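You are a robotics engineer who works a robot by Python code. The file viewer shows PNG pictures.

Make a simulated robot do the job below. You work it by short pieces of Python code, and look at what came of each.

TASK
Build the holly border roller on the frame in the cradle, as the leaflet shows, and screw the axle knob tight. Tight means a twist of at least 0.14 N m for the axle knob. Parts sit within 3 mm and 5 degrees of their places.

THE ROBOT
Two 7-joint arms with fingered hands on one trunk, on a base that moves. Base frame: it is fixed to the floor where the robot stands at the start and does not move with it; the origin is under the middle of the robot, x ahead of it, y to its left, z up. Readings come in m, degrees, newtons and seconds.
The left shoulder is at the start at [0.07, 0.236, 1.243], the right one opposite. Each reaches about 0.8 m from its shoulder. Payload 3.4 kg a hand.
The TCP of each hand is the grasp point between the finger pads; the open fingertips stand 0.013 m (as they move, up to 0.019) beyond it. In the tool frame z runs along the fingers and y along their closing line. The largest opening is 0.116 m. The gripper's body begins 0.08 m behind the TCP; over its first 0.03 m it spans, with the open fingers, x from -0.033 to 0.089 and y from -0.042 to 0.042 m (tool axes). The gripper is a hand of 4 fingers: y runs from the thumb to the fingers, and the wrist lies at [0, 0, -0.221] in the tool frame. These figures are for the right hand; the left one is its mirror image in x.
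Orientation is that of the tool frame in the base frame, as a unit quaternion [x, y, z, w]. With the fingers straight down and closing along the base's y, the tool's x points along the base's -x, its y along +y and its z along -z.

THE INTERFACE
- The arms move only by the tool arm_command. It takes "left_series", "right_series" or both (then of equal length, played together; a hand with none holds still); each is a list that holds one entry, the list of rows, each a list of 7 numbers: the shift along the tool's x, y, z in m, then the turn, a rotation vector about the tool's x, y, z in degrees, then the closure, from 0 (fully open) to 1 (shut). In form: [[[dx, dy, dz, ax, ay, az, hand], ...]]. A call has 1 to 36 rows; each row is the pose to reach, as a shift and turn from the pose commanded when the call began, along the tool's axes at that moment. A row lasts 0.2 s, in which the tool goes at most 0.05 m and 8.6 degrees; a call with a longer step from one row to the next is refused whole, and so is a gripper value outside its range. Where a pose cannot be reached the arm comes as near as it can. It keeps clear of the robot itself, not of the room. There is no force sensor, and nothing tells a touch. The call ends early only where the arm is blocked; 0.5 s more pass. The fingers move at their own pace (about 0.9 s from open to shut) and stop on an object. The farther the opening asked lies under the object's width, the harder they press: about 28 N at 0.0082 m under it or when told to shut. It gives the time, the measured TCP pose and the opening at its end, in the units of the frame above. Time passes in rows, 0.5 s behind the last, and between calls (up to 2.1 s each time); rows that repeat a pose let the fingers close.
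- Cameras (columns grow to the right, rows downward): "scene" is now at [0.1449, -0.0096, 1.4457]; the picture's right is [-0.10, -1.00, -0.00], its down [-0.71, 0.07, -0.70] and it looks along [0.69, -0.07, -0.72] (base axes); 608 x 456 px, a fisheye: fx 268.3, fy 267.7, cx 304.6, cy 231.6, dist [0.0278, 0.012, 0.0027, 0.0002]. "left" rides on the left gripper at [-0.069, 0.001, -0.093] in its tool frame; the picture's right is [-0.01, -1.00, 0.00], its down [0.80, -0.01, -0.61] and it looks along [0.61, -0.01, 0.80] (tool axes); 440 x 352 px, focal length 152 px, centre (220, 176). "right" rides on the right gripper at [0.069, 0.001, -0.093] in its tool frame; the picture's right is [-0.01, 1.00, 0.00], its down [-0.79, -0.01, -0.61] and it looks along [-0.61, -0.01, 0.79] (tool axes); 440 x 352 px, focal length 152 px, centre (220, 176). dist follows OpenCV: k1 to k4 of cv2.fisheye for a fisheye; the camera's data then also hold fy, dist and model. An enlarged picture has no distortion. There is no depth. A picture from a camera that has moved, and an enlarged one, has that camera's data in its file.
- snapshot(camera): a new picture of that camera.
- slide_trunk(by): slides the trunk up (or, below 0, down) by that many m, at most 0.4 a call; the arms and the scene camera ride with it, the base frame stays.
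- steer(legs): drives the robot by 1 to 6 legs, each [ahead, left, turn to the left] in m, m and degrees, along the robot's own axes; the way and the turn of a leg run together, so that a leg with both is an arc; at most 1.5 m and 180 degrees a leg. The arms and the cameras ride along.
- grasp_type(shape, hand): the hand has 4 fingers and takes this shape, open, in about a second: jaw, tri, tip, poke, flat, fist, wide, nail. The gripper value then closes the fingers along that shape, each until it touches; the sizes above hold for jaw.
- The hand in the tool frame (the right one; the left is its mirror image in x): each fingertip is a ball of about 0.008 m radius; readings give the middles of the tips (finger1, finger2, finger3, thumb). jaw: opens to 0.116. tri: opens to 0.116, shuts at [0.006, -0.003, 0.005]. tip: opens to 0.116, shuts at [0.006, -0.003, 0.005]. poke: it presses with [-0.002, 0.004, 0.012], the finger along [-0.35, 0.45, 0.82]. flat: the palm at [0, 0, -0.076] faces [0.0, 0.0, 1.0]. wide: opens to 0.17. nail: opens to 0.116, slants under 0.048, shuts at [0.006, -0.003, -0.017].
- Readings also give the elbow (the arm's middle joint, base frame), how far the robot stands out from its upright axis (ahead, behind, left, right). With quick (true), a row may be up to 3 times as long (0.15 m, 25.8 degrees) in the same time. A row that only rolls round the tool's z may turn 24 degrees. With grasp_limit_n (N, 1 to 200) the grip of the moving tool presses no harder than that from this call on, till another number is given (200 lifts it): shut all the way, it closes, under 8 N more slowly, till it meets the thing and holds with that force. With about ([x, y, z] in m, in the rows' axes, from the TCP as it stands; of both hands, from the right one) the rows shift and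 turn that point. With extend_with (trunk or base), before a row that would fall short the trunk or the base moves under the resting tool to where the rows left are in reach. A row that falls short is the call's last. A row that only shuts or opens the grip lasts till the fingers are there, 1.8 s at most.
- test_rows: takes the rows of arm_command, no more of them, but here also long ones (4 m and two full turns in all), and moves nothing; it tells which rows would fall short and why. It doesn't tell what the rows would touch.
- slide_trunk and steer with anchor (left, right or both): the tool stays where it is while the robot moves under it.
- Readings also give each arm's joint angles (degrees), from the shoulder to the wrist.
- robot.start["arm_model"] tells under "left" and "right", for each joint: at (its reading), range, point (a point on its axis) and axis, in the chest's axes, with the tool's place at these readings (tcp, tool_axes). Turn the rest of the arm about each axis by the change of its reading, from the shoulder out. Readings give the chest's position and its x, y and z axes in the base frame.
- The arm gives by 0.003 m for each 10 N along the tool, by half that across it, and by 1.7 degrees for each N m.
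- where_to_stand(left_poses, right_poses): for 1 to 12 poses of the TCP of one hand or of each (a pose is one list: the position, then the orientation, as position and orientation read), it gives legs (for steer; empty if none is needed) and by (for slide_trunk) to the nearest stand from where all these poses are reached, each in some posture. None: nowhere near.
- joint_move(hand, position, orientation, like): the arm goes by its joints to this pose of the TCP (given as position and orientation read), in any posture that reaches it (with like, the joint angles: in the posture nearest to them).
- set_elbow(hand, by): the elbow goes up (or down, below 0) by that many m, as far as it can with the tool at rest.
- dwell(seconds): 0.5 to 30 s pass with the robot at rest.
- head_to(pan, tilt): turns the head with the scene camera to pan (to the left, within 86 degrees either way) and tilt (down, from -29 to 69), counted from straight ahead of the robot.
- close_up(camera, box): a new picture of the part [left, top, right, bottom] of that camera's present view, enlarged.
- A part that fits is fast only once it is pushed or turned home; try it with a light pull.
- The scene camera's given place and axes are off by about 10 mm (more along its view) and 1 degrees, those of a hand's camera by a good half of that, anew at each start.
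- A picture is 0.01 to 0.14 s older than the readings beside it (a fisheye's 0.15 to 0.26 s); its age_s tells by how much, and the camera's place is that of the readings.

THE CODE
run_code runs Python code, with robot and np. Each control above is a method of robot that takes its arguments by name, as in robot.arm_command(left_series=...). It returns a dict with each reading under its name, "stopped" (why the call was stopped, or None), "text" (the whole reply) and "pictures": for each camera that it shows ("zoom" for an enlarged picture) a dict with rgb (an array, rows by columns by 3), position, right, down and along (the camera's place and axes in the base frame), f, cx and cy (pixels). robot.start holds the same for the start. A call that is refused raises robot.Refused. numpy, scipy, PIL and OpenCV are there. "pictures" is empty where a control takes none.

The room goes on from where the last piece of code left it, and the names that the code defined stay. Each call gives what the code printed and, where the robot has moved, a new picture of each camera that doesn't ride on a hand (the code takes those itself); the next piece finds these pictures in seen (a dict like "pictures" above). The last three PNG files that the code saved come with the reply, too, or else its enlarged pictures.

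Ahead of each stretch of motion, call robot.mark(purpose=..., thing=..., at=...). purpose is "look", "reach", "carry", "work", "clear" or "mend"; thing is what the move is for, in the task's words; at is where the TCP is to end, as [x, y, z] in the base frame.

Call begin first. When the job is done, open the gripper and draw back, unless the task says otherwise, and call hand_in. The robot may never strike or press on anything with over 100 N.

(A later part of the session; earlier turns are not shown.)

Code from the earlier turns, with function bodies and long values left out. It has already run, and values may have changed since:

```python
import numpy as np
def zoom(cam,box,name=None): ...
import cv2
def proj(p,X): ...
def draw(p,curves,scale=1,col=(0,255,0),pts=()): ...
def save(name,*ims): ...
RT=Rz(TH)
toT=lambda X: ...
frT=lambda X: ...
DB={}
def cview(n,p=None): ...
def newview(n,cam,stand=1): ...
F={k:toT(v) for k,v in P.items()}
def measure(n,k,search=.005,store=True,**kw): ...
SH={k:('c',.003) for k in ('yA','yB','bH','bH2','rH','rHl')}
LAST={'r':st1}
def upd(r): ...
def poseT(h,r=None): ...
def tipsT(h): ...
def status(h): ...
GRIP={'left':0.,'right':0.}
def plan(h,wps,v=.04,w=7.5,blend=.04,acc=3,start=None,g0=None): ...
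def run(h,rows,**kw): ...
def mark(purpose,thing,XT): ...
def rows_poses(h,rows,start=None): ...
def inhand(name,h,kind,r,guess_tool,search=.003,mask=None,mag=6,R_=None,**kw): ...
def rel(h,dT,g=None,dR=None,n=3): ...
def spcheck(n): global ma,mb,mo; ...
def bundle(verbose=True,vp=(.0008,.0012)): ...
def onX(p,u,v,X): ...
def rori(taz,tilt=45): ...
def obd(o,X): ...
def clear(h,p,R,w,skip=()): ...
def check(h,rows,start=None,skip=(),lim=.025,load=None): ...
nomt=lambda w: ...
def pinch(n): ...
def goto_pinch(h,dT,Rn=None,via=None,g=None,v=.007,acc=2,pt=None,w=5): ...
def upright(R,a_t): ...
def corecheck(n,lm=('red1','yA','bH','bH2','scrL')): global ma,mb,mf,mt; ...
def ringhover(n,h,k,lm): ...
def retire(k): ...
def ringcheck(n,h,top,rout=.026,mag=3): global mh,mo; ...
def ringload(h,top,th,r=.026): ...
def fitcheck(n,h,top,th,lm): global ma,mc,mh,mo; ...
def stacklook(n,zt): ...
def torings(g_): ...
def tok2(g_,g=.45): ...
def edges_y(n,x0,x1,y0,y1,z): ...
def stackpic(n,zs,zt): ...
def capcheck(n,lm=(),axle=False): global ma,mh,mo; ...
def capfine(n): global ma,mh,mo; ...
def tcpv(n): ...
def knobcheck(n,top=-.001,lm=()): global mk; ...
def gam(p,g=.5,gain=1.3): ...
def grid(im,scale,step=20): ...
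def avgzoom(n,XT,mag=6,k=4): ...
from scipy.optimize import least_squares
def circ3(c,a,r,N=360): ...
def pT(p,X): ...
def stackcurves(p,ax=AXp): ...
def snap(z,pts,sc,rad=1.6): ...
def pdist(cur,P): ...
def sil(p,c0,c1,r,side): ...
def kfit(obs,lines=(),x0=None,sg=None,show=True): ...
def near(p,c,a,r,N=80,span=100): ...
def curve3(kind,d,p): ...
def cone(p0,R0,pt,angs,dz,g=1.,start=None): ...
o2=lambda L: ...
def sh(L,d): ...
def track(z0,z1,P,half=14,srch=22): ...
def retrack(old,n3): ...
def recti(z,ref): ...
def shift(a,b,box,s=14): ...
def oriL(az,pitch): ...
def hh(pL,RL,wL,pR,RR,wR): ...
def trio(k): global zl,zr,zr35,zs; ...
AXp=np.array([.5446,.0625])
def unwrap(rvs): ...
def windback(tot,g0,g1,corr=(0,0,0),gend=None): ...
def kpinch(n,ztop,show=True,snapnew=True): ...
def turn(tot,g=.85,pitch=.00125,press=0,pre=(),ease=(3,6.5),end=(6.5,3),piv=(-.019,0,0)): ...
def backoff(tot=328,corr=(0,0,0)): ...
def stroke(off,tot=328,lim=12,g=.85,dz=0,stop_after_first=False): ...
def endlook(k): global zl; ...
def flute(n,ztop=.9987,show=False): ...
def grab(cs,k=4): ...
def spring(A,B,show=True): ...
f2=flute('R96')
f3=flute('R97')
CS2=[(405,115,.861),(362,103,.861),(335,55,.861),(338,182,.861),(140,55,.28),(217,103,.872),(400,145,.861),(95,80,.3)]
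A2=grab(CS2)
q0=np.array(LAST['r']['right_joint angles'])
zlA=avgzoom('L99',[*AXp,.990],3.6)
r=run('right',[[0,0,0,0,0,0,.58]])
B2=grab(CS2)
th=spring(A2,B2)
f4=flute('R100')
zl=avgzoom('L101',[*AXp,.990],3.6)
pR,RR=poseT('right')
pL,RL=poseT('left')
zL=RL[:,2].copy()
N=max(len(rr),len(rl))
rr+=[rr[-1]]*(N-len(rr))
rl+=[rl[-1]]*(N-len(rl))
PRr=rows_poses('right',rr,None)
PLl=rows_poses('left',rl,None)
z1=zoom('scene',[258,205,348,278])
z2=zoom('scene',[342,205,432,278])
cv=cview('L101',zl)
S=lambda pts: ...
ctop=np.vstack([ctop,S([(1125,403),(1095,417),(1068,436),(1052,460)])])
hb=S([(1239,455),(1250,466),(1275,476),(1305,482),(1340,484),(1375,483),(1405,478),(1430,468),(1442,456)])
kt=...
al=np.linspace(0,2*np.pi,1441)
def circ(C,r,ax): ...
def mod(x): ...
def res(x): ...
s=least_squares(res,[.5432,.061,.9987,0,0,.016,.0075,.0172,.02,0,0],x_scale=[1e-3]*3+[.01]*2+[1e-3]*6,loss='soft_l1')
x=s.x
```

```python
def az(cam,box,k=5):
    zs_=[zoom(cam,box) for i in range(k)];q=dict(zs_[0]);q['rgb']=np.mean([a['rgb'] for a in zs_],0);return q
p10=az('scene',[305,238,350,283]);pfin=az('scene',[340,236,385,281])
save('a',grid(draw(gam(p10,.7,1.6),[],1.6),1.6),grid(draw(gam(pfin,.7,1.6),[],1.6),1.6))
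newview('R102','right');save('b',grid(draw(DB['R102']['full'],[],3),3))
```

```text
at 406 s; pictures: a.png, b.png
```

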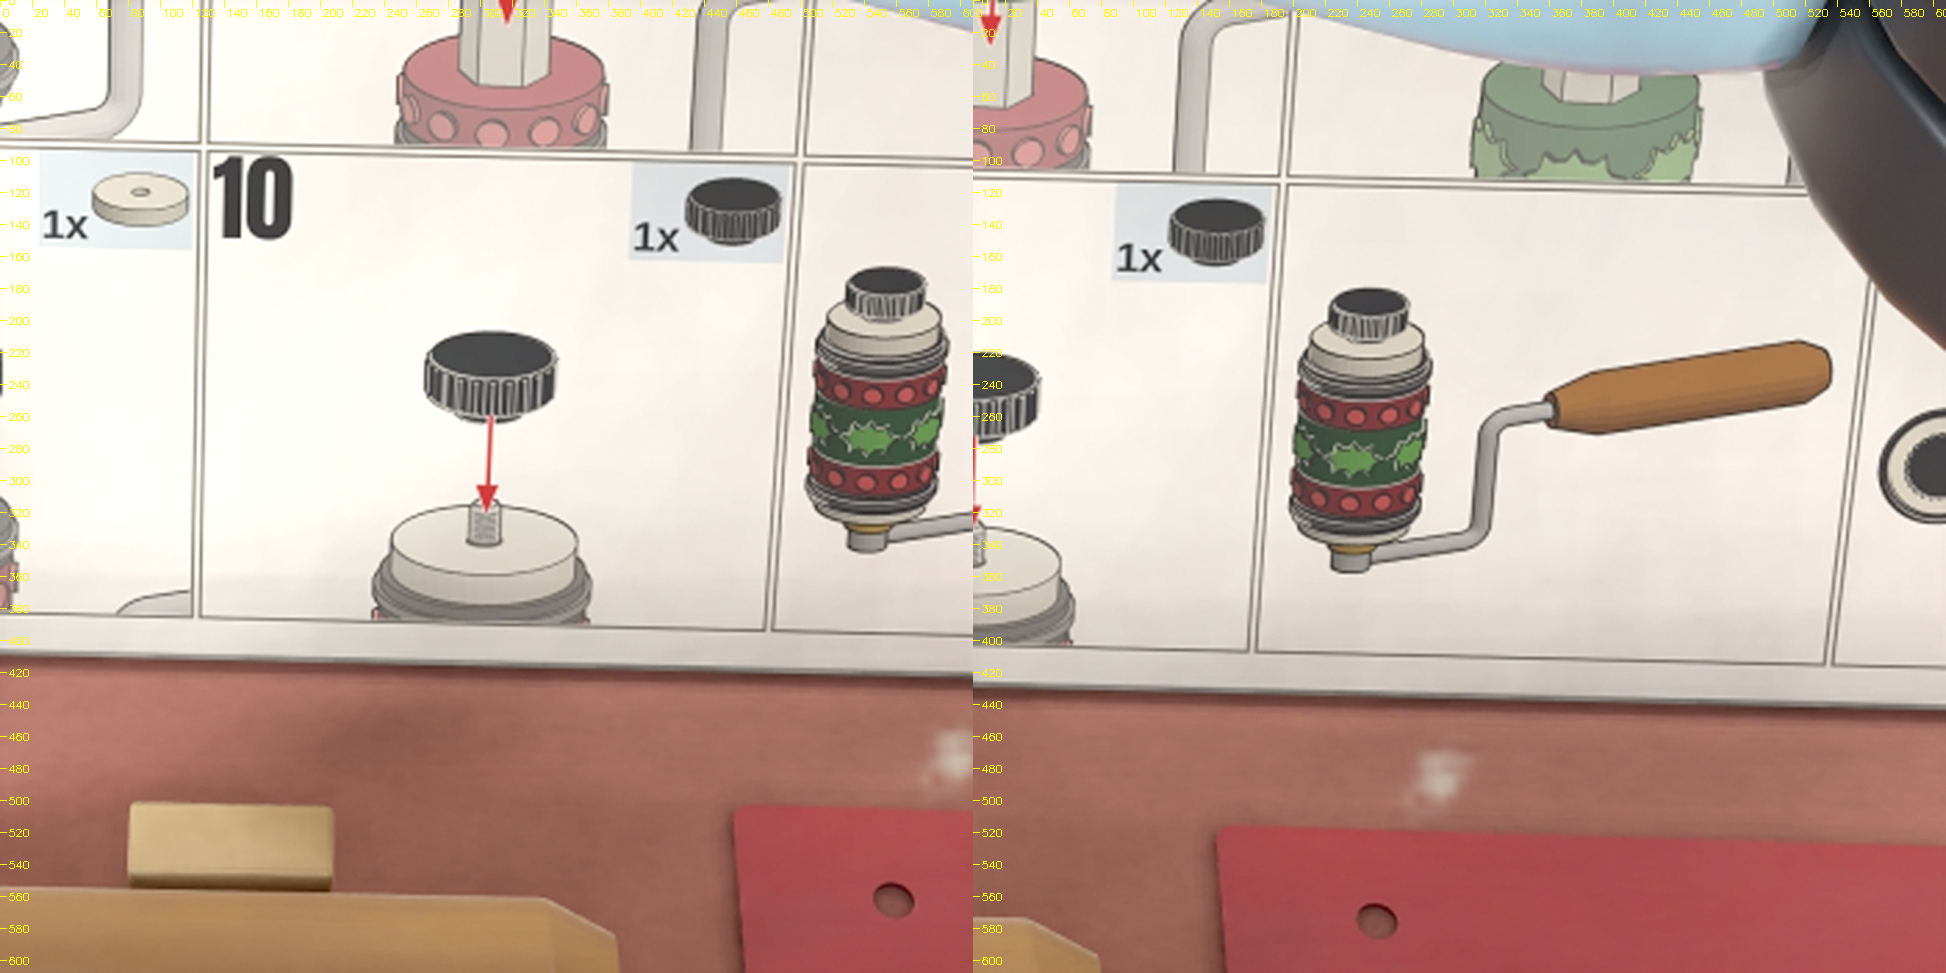

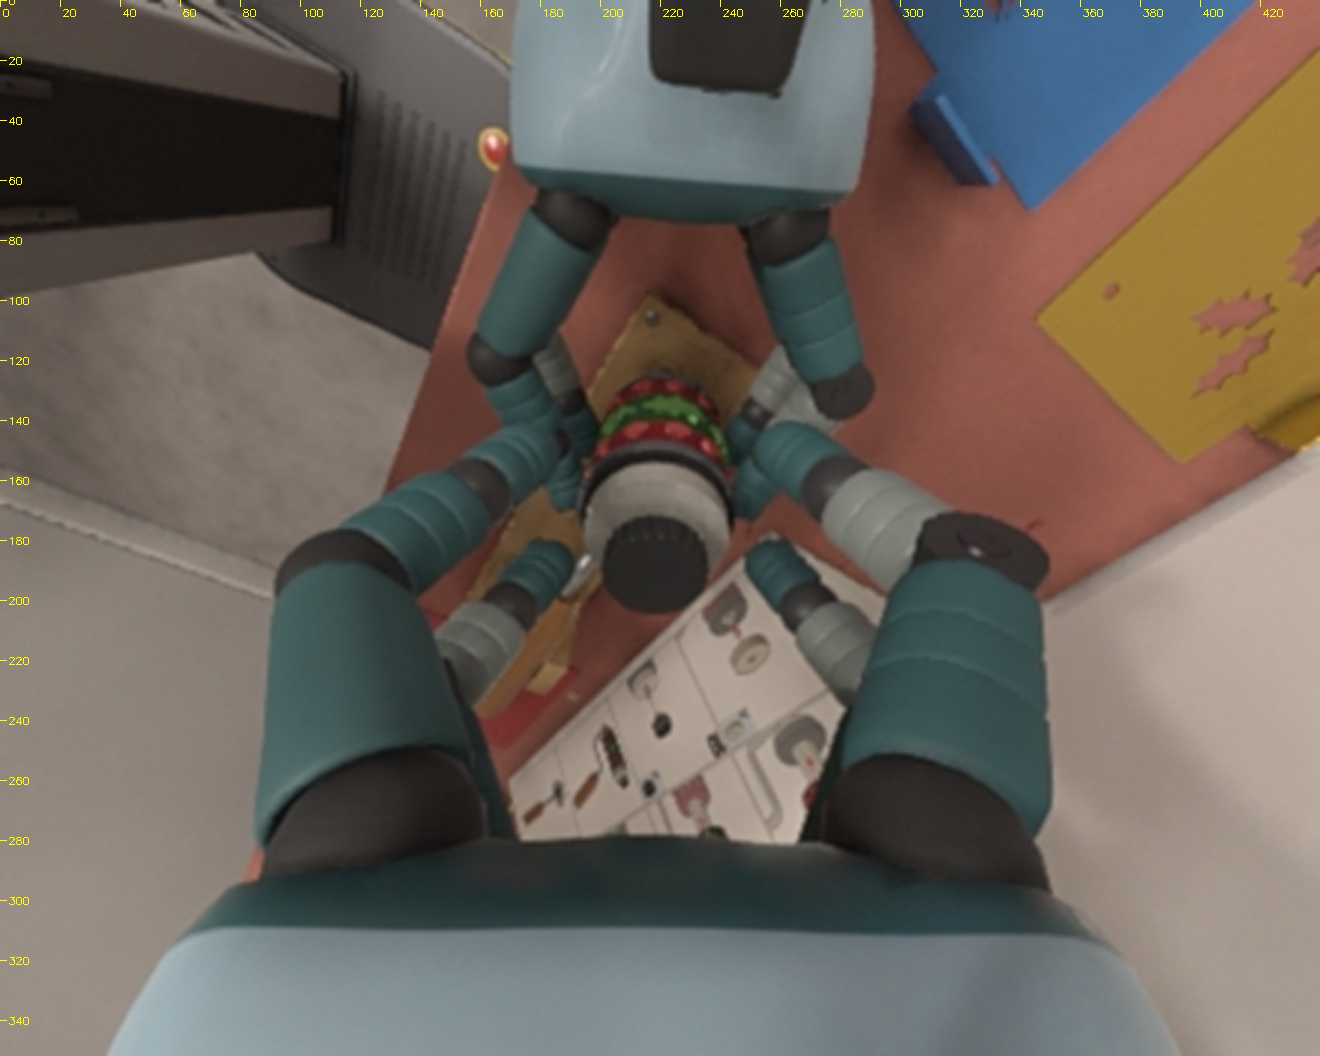

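```python
def crop(p,box,sc):
    im=p['rgb'][box[1]:box[3],box[0]:box[2]];im=np.clip((im-im.min())/(im.max()-im.min())*255,0,255).astype(np.uint8);return cv2.resize(im,None,fx=sc,fy=sc,interpolation=cv2.INTER_CUBIC)
save('a',grid(crop(p10,(220,195,390,395),6),6,10));save('b',grid(crop(pfin,(190,170,300,280),10),10,10))
```

```text
at 406 s; pictures: a.png, b.png
```

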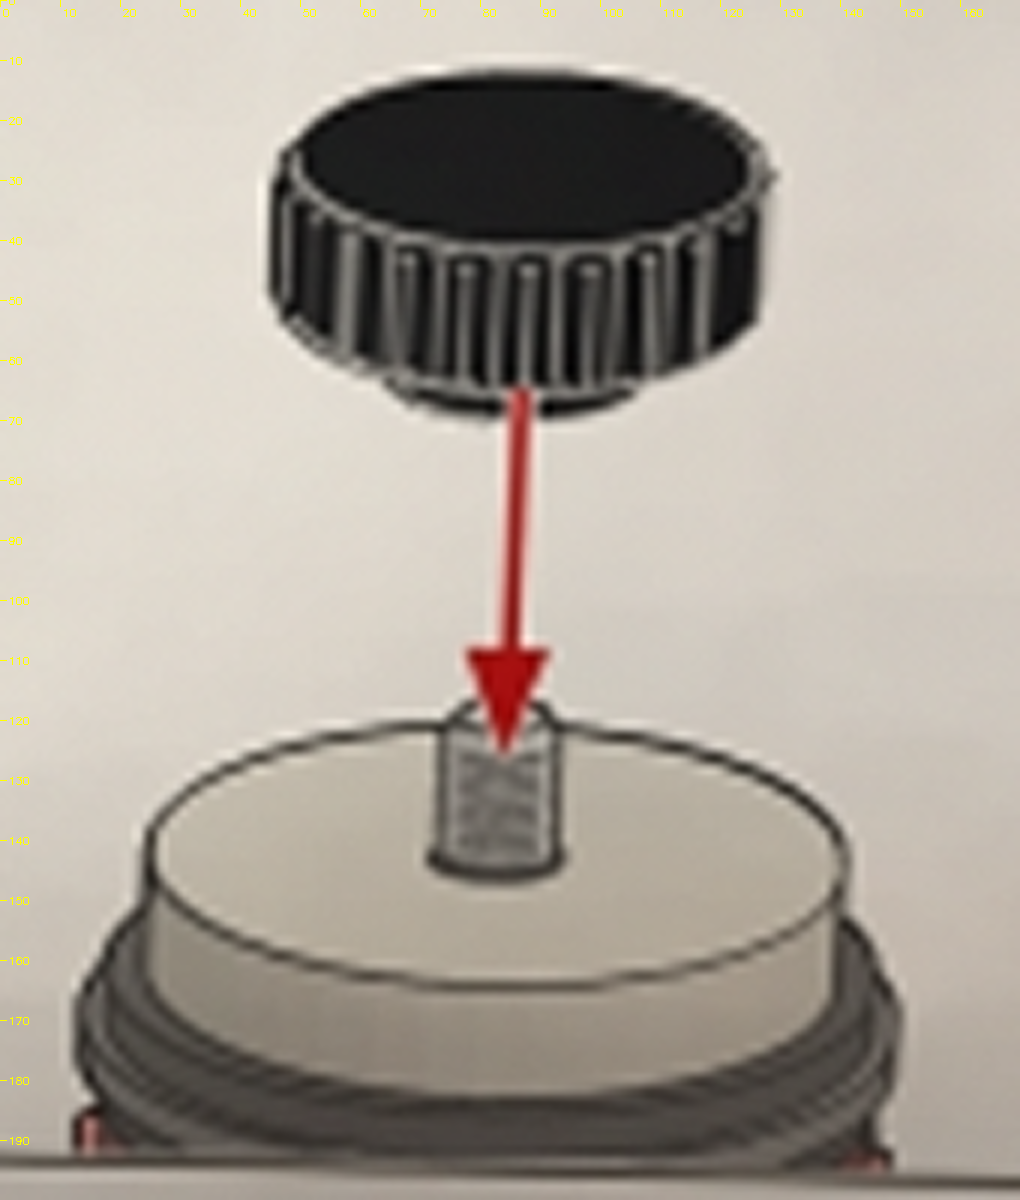

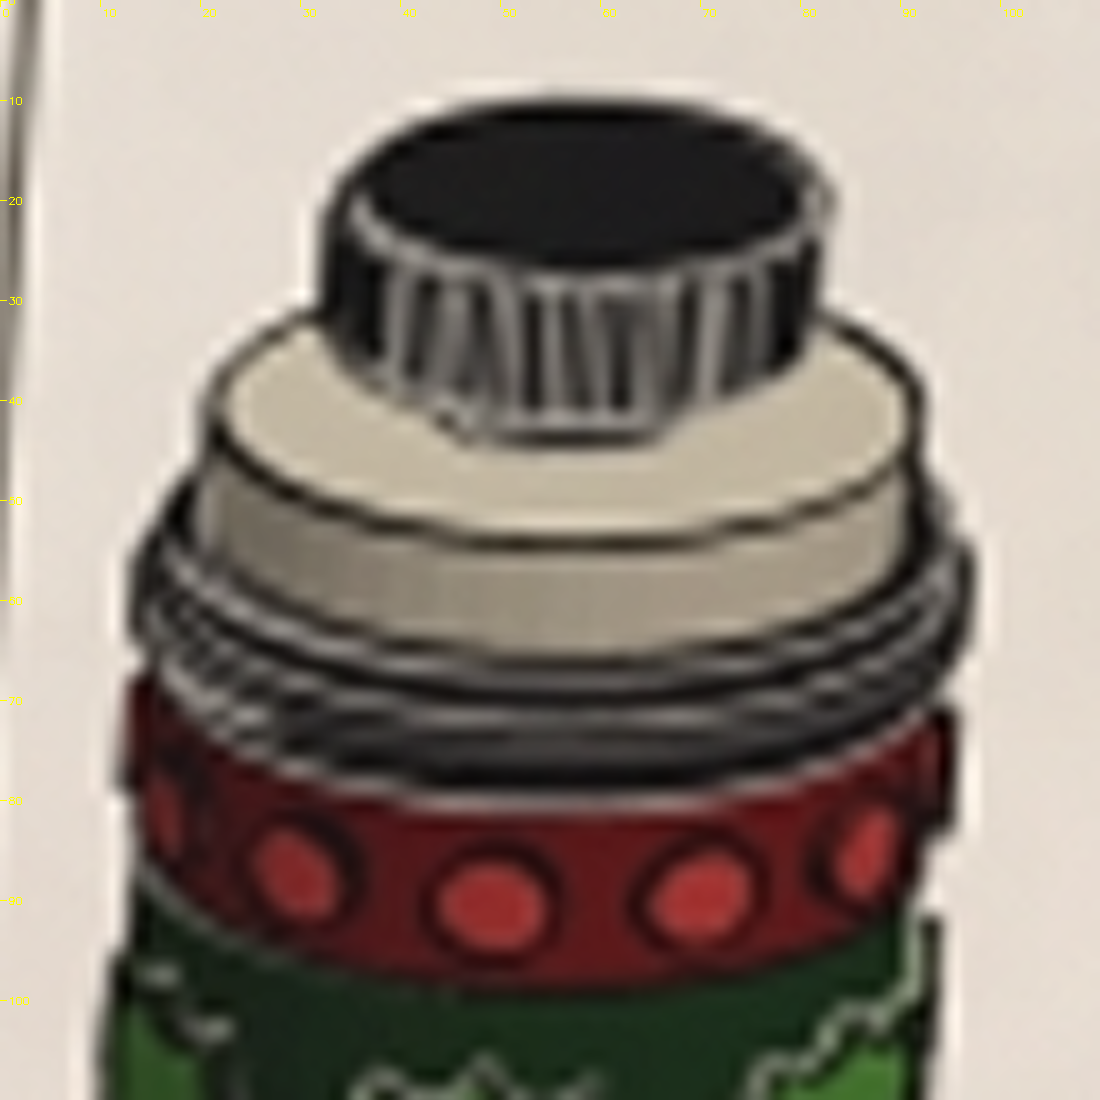

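```python
mark('clear','holly border roller',PRr[-1][0])
r=upd(robot.arm_command(left_series=[rl],right_series=[rr]));GRIP['left']=rl[-1][6];GRIP['right']=rr[-1][6]
print(r['stopped']);status('left');status('right')
newview('L103','left');newview('R104','right');newview('S80','scene')
zl=avgzoom('L103',[*AXp,.935],2.6);zs=avgzoom('S80',[AXp[0],AXp[1]-.09,.93],2.6);zr=avgzoom('R104',[*AXp,.95],3)
save('a',grid(draw(gam(zl),[],3),3));save('b',grid(draw(gam(zs),[],2),2));save('c',grid(draw(gam(zr),[],2),2))
```

```text
None
left t 408.6 T [0.4782 0.1765 0.9678] xaz 117.2 z [ 0.4996 -0.8657 -0.0323] w 0.0801 q [-25.5, 17.1, 31.8, 115.3, -65.4, 85.8, -170.4] chest z 1.1923
right t 408.6 T [ 0.4619 -0.0405  1.1241] xaz 123.8 z [-0.0012 -0.0016 -1.    ] w 0.0796 q [106.7, 12.7, -76.6, 106.6, -69.1, 101.1, -110.2] chest z 1.1923
at 409 s; pictures: scene, a.png, b.png, c.png
```

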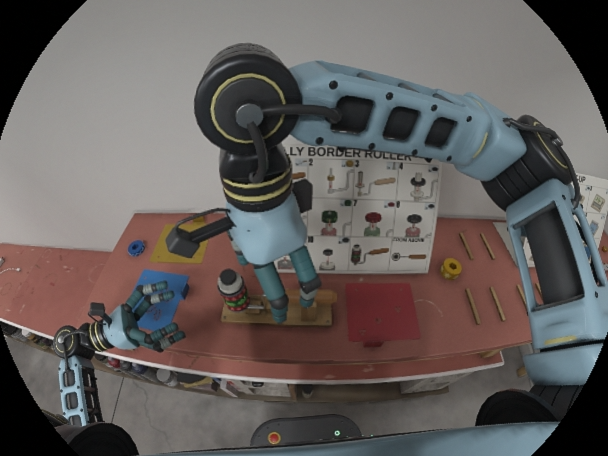

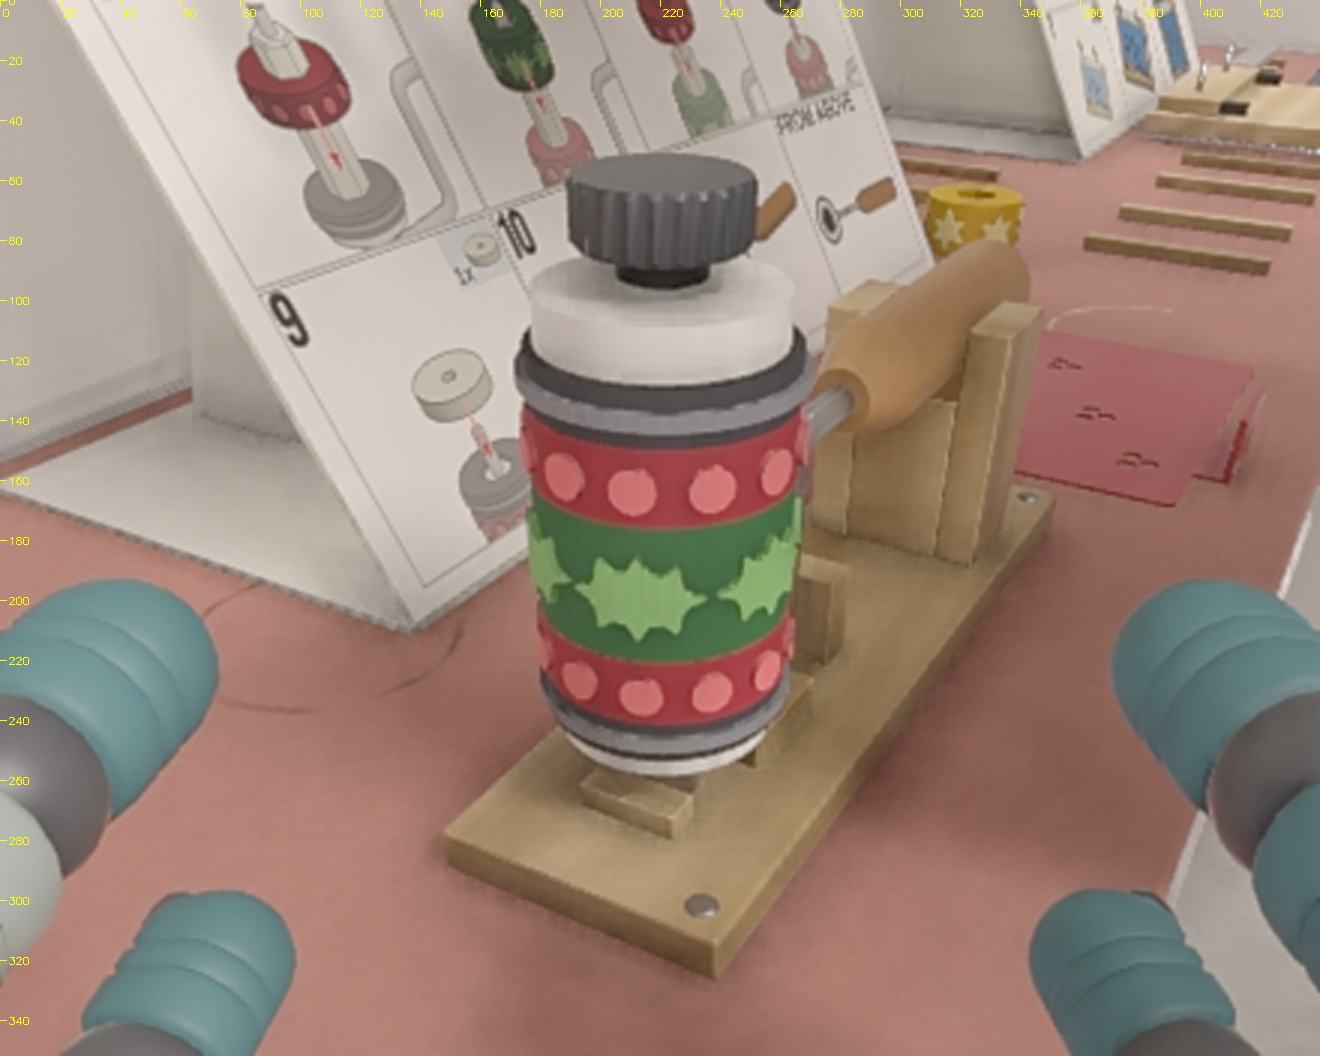

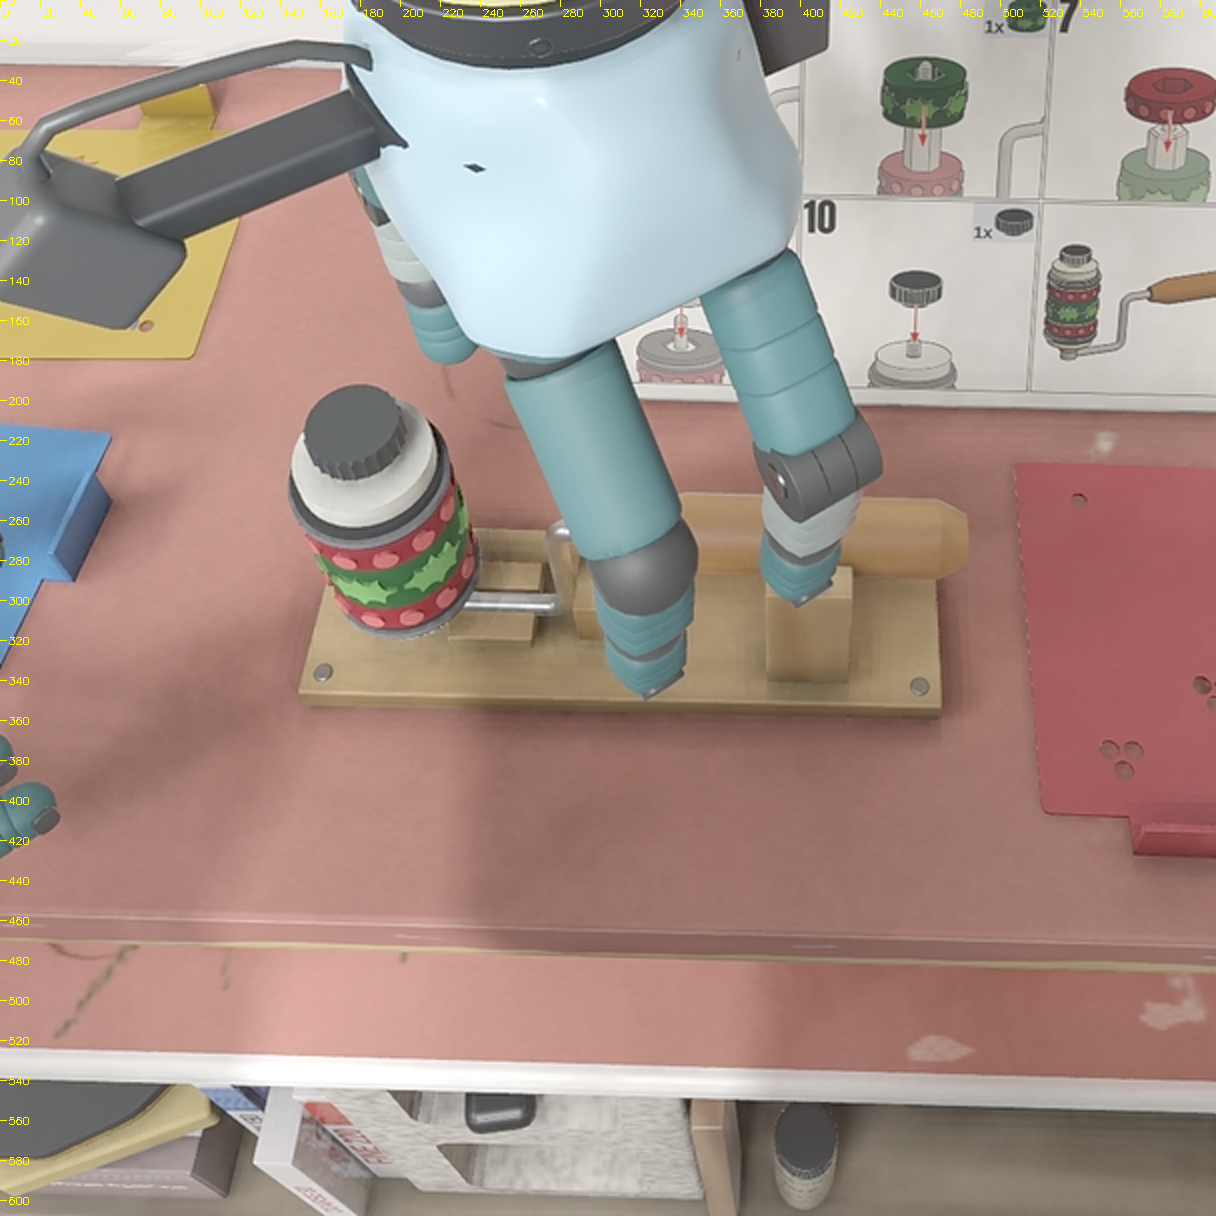

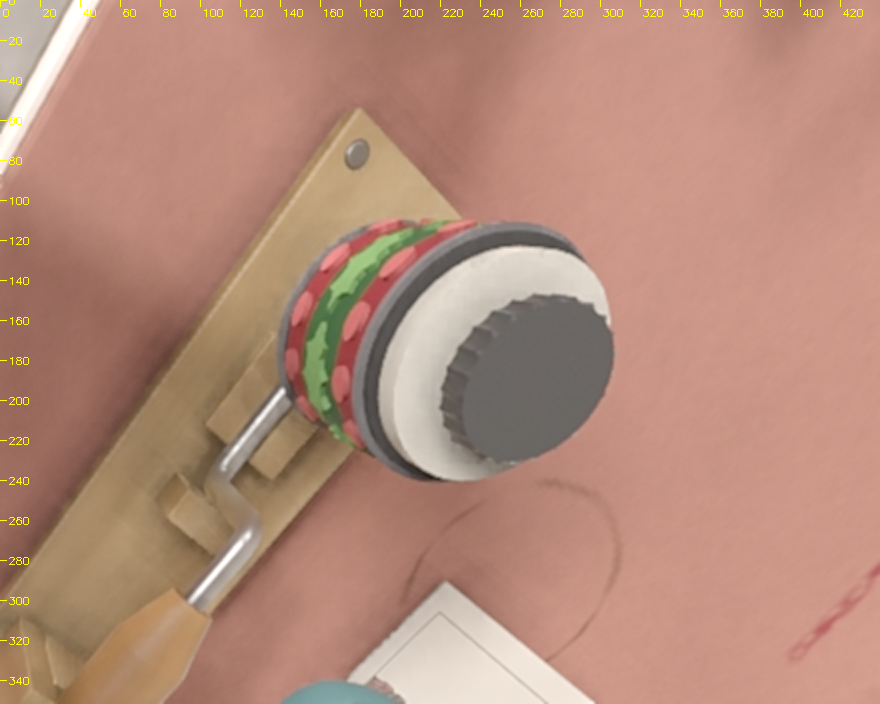

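```python
rays=[]
for n in ('R104','S80'):
    F['_k']=np.array([*AXp,.999]);SH['_k']=('c',.015);avgzoom(n,F['_k'],6 if n[0]=='R' else 8)
    m=measure(n,'_k',search=.005,store=False,wid=(.0005,.0004,.0003));c=toT(cview(n)['position']);print(n,m['X'],'r %.2f good %.2f'%(m['r']*1e3,m['good']),'off nominal mm',((m['X'][:2]-AXp)*1e3).round(1));d=m['X']-c;rays.append((c,d/np.linalg.norm(d)))
zl2=avgzoom('L103',[*AXp,.945],2.6);cv=cview('L103',zl2)
cur=[circ(np.array([*AXp,z]),r_,[0,0]) for z,r_ in ((.999,.015),(.9816,.0231),(.973,.0231))]+[proj(cv,np.array([frT([*AXp,.88]),frT([*AXp,1.01])]))]
save('a',draw(gam(zl2),cur,3))
z1=zoom('scene',[110,205,250,345]);z2=zoom('scene',[400,205,560,365]);save('b',draw(gam(z1),[],1.4),draw(gam(z2),[],1.4))
print([k for k in DB if k[0]=='S'][:12])
first=[k for k in DB if k[0]=='S' and DB[k]['stand']==1][0];print(first)
save('c',draw(gam(DB[first]['full']),[],1.6),draw(gam(DB['S80']['full']),[],1.6))
```

```text
R104 [0.5445 0.0623 0.999 ] r 14.90 good 0.88 off nominal mm [-0.1 -0.2]
S80 [0.545  0.0619 0.999 ] r 14.97 good 0.88 off nominal mm [ 0.4 -0.6]
['S0', 'S1', 'S2', 'S3', 'S4', 'S5', 'S6', 'S7', 'S8', 'S9', 'S10', 'S11']
S1
at 409 s; pictures: a.png, b.png, c.png
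```

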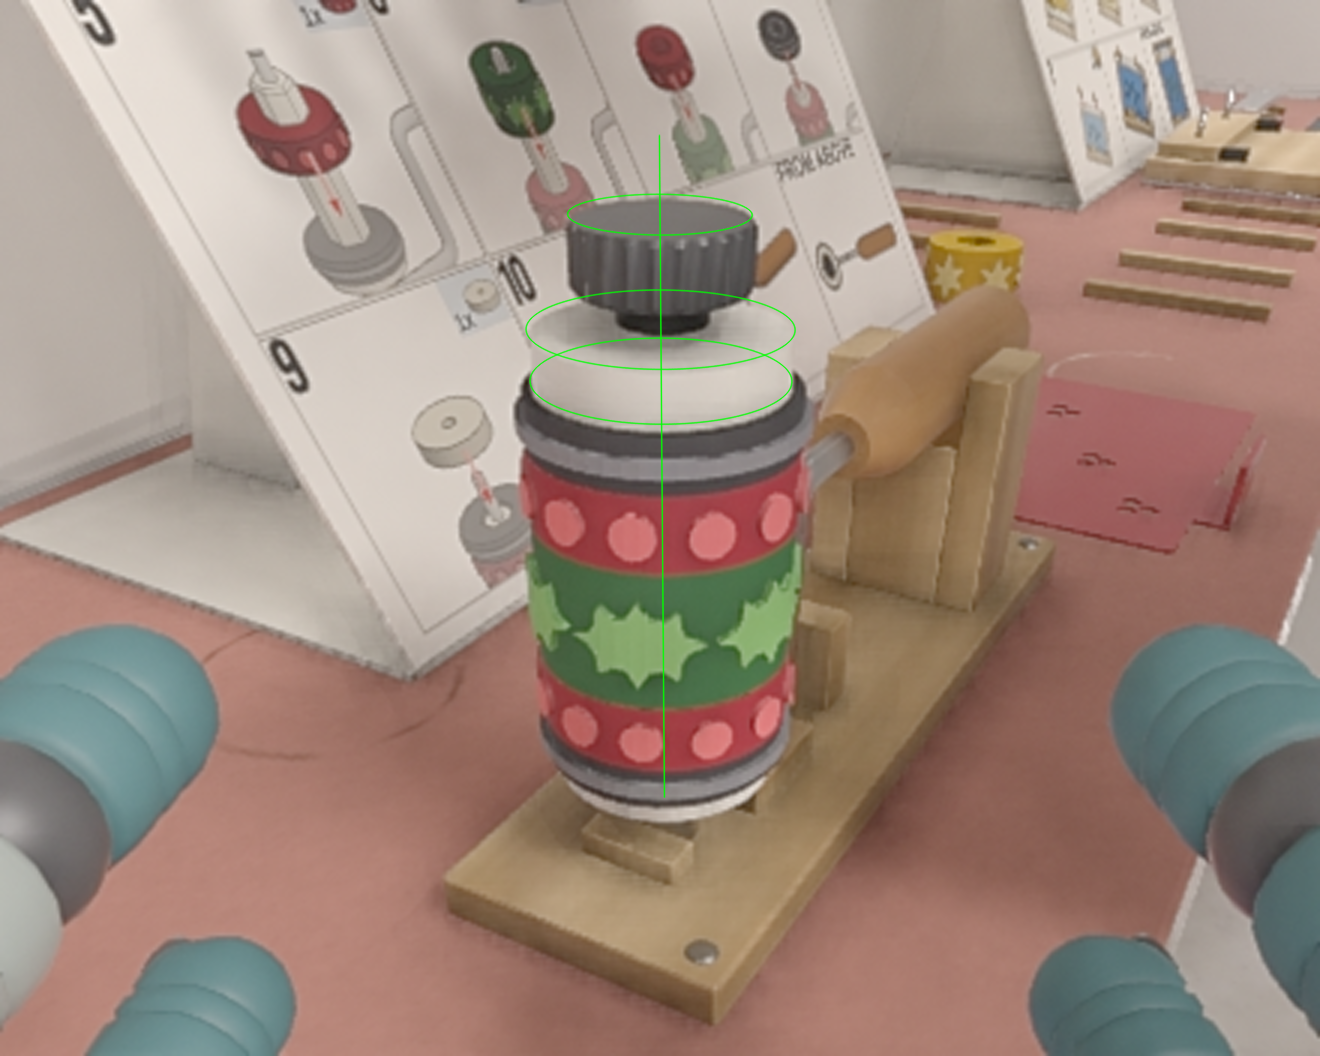

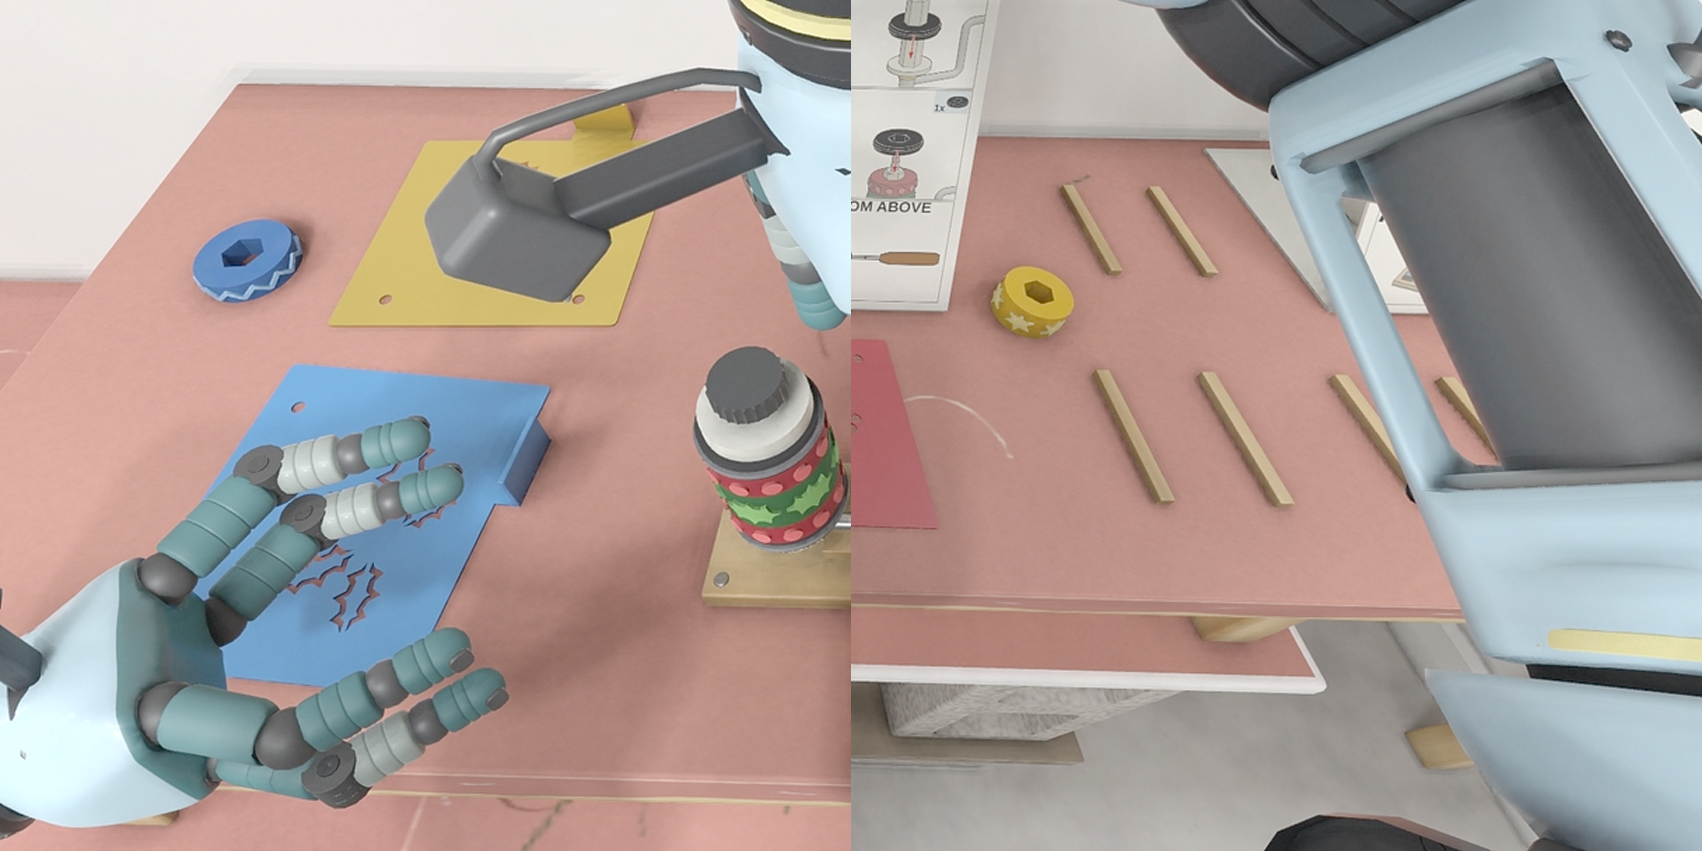

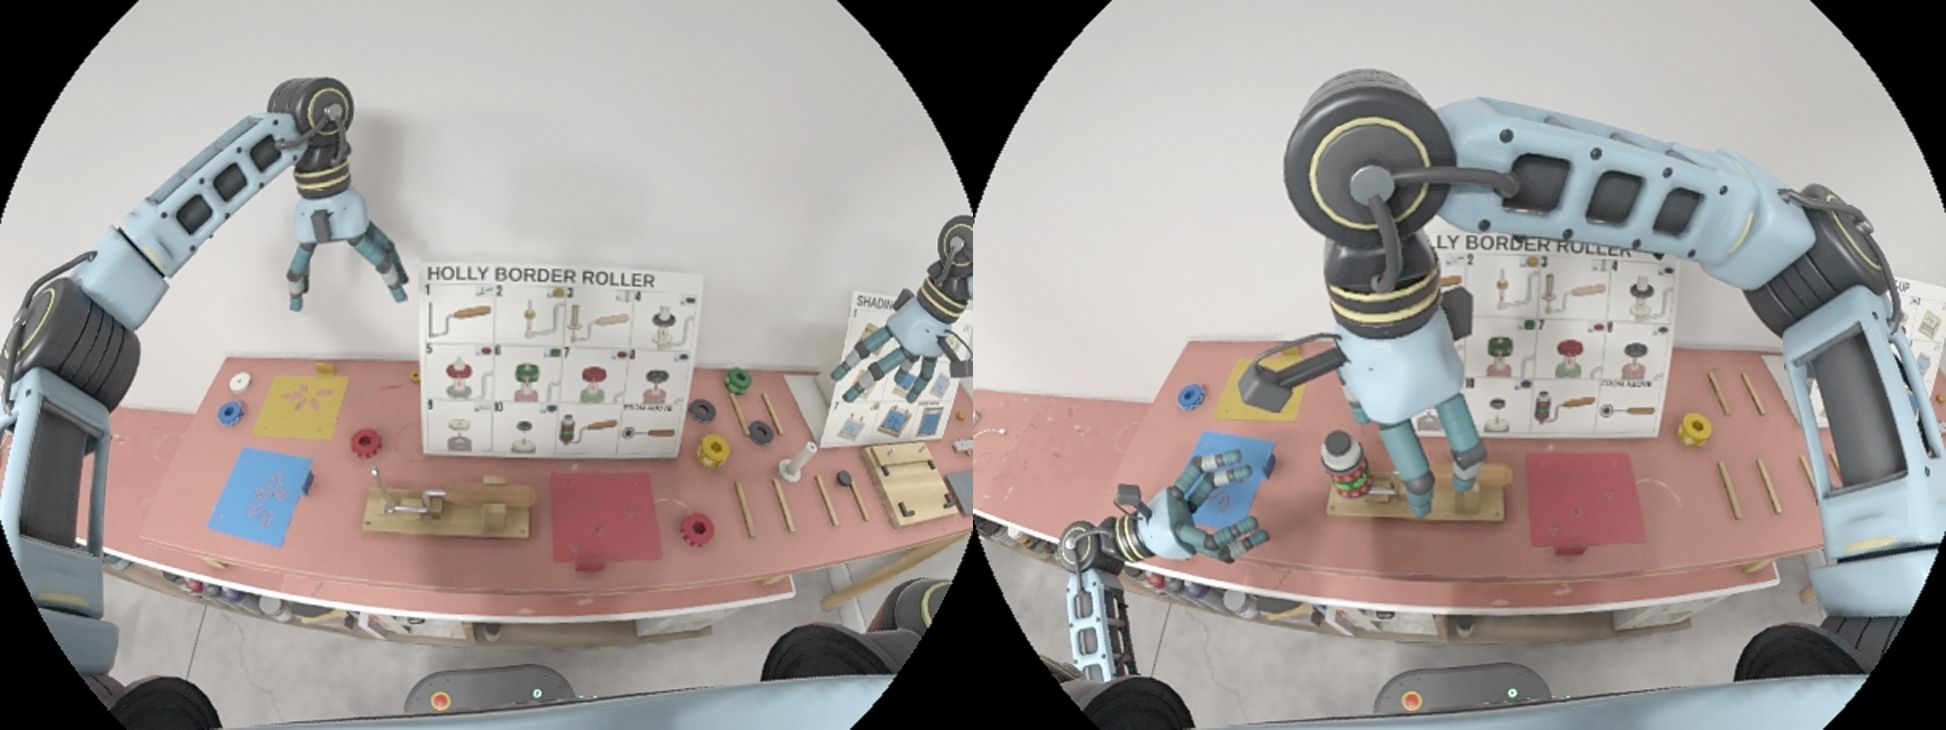

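Request:
hand_in()

```text
Handed in.
```

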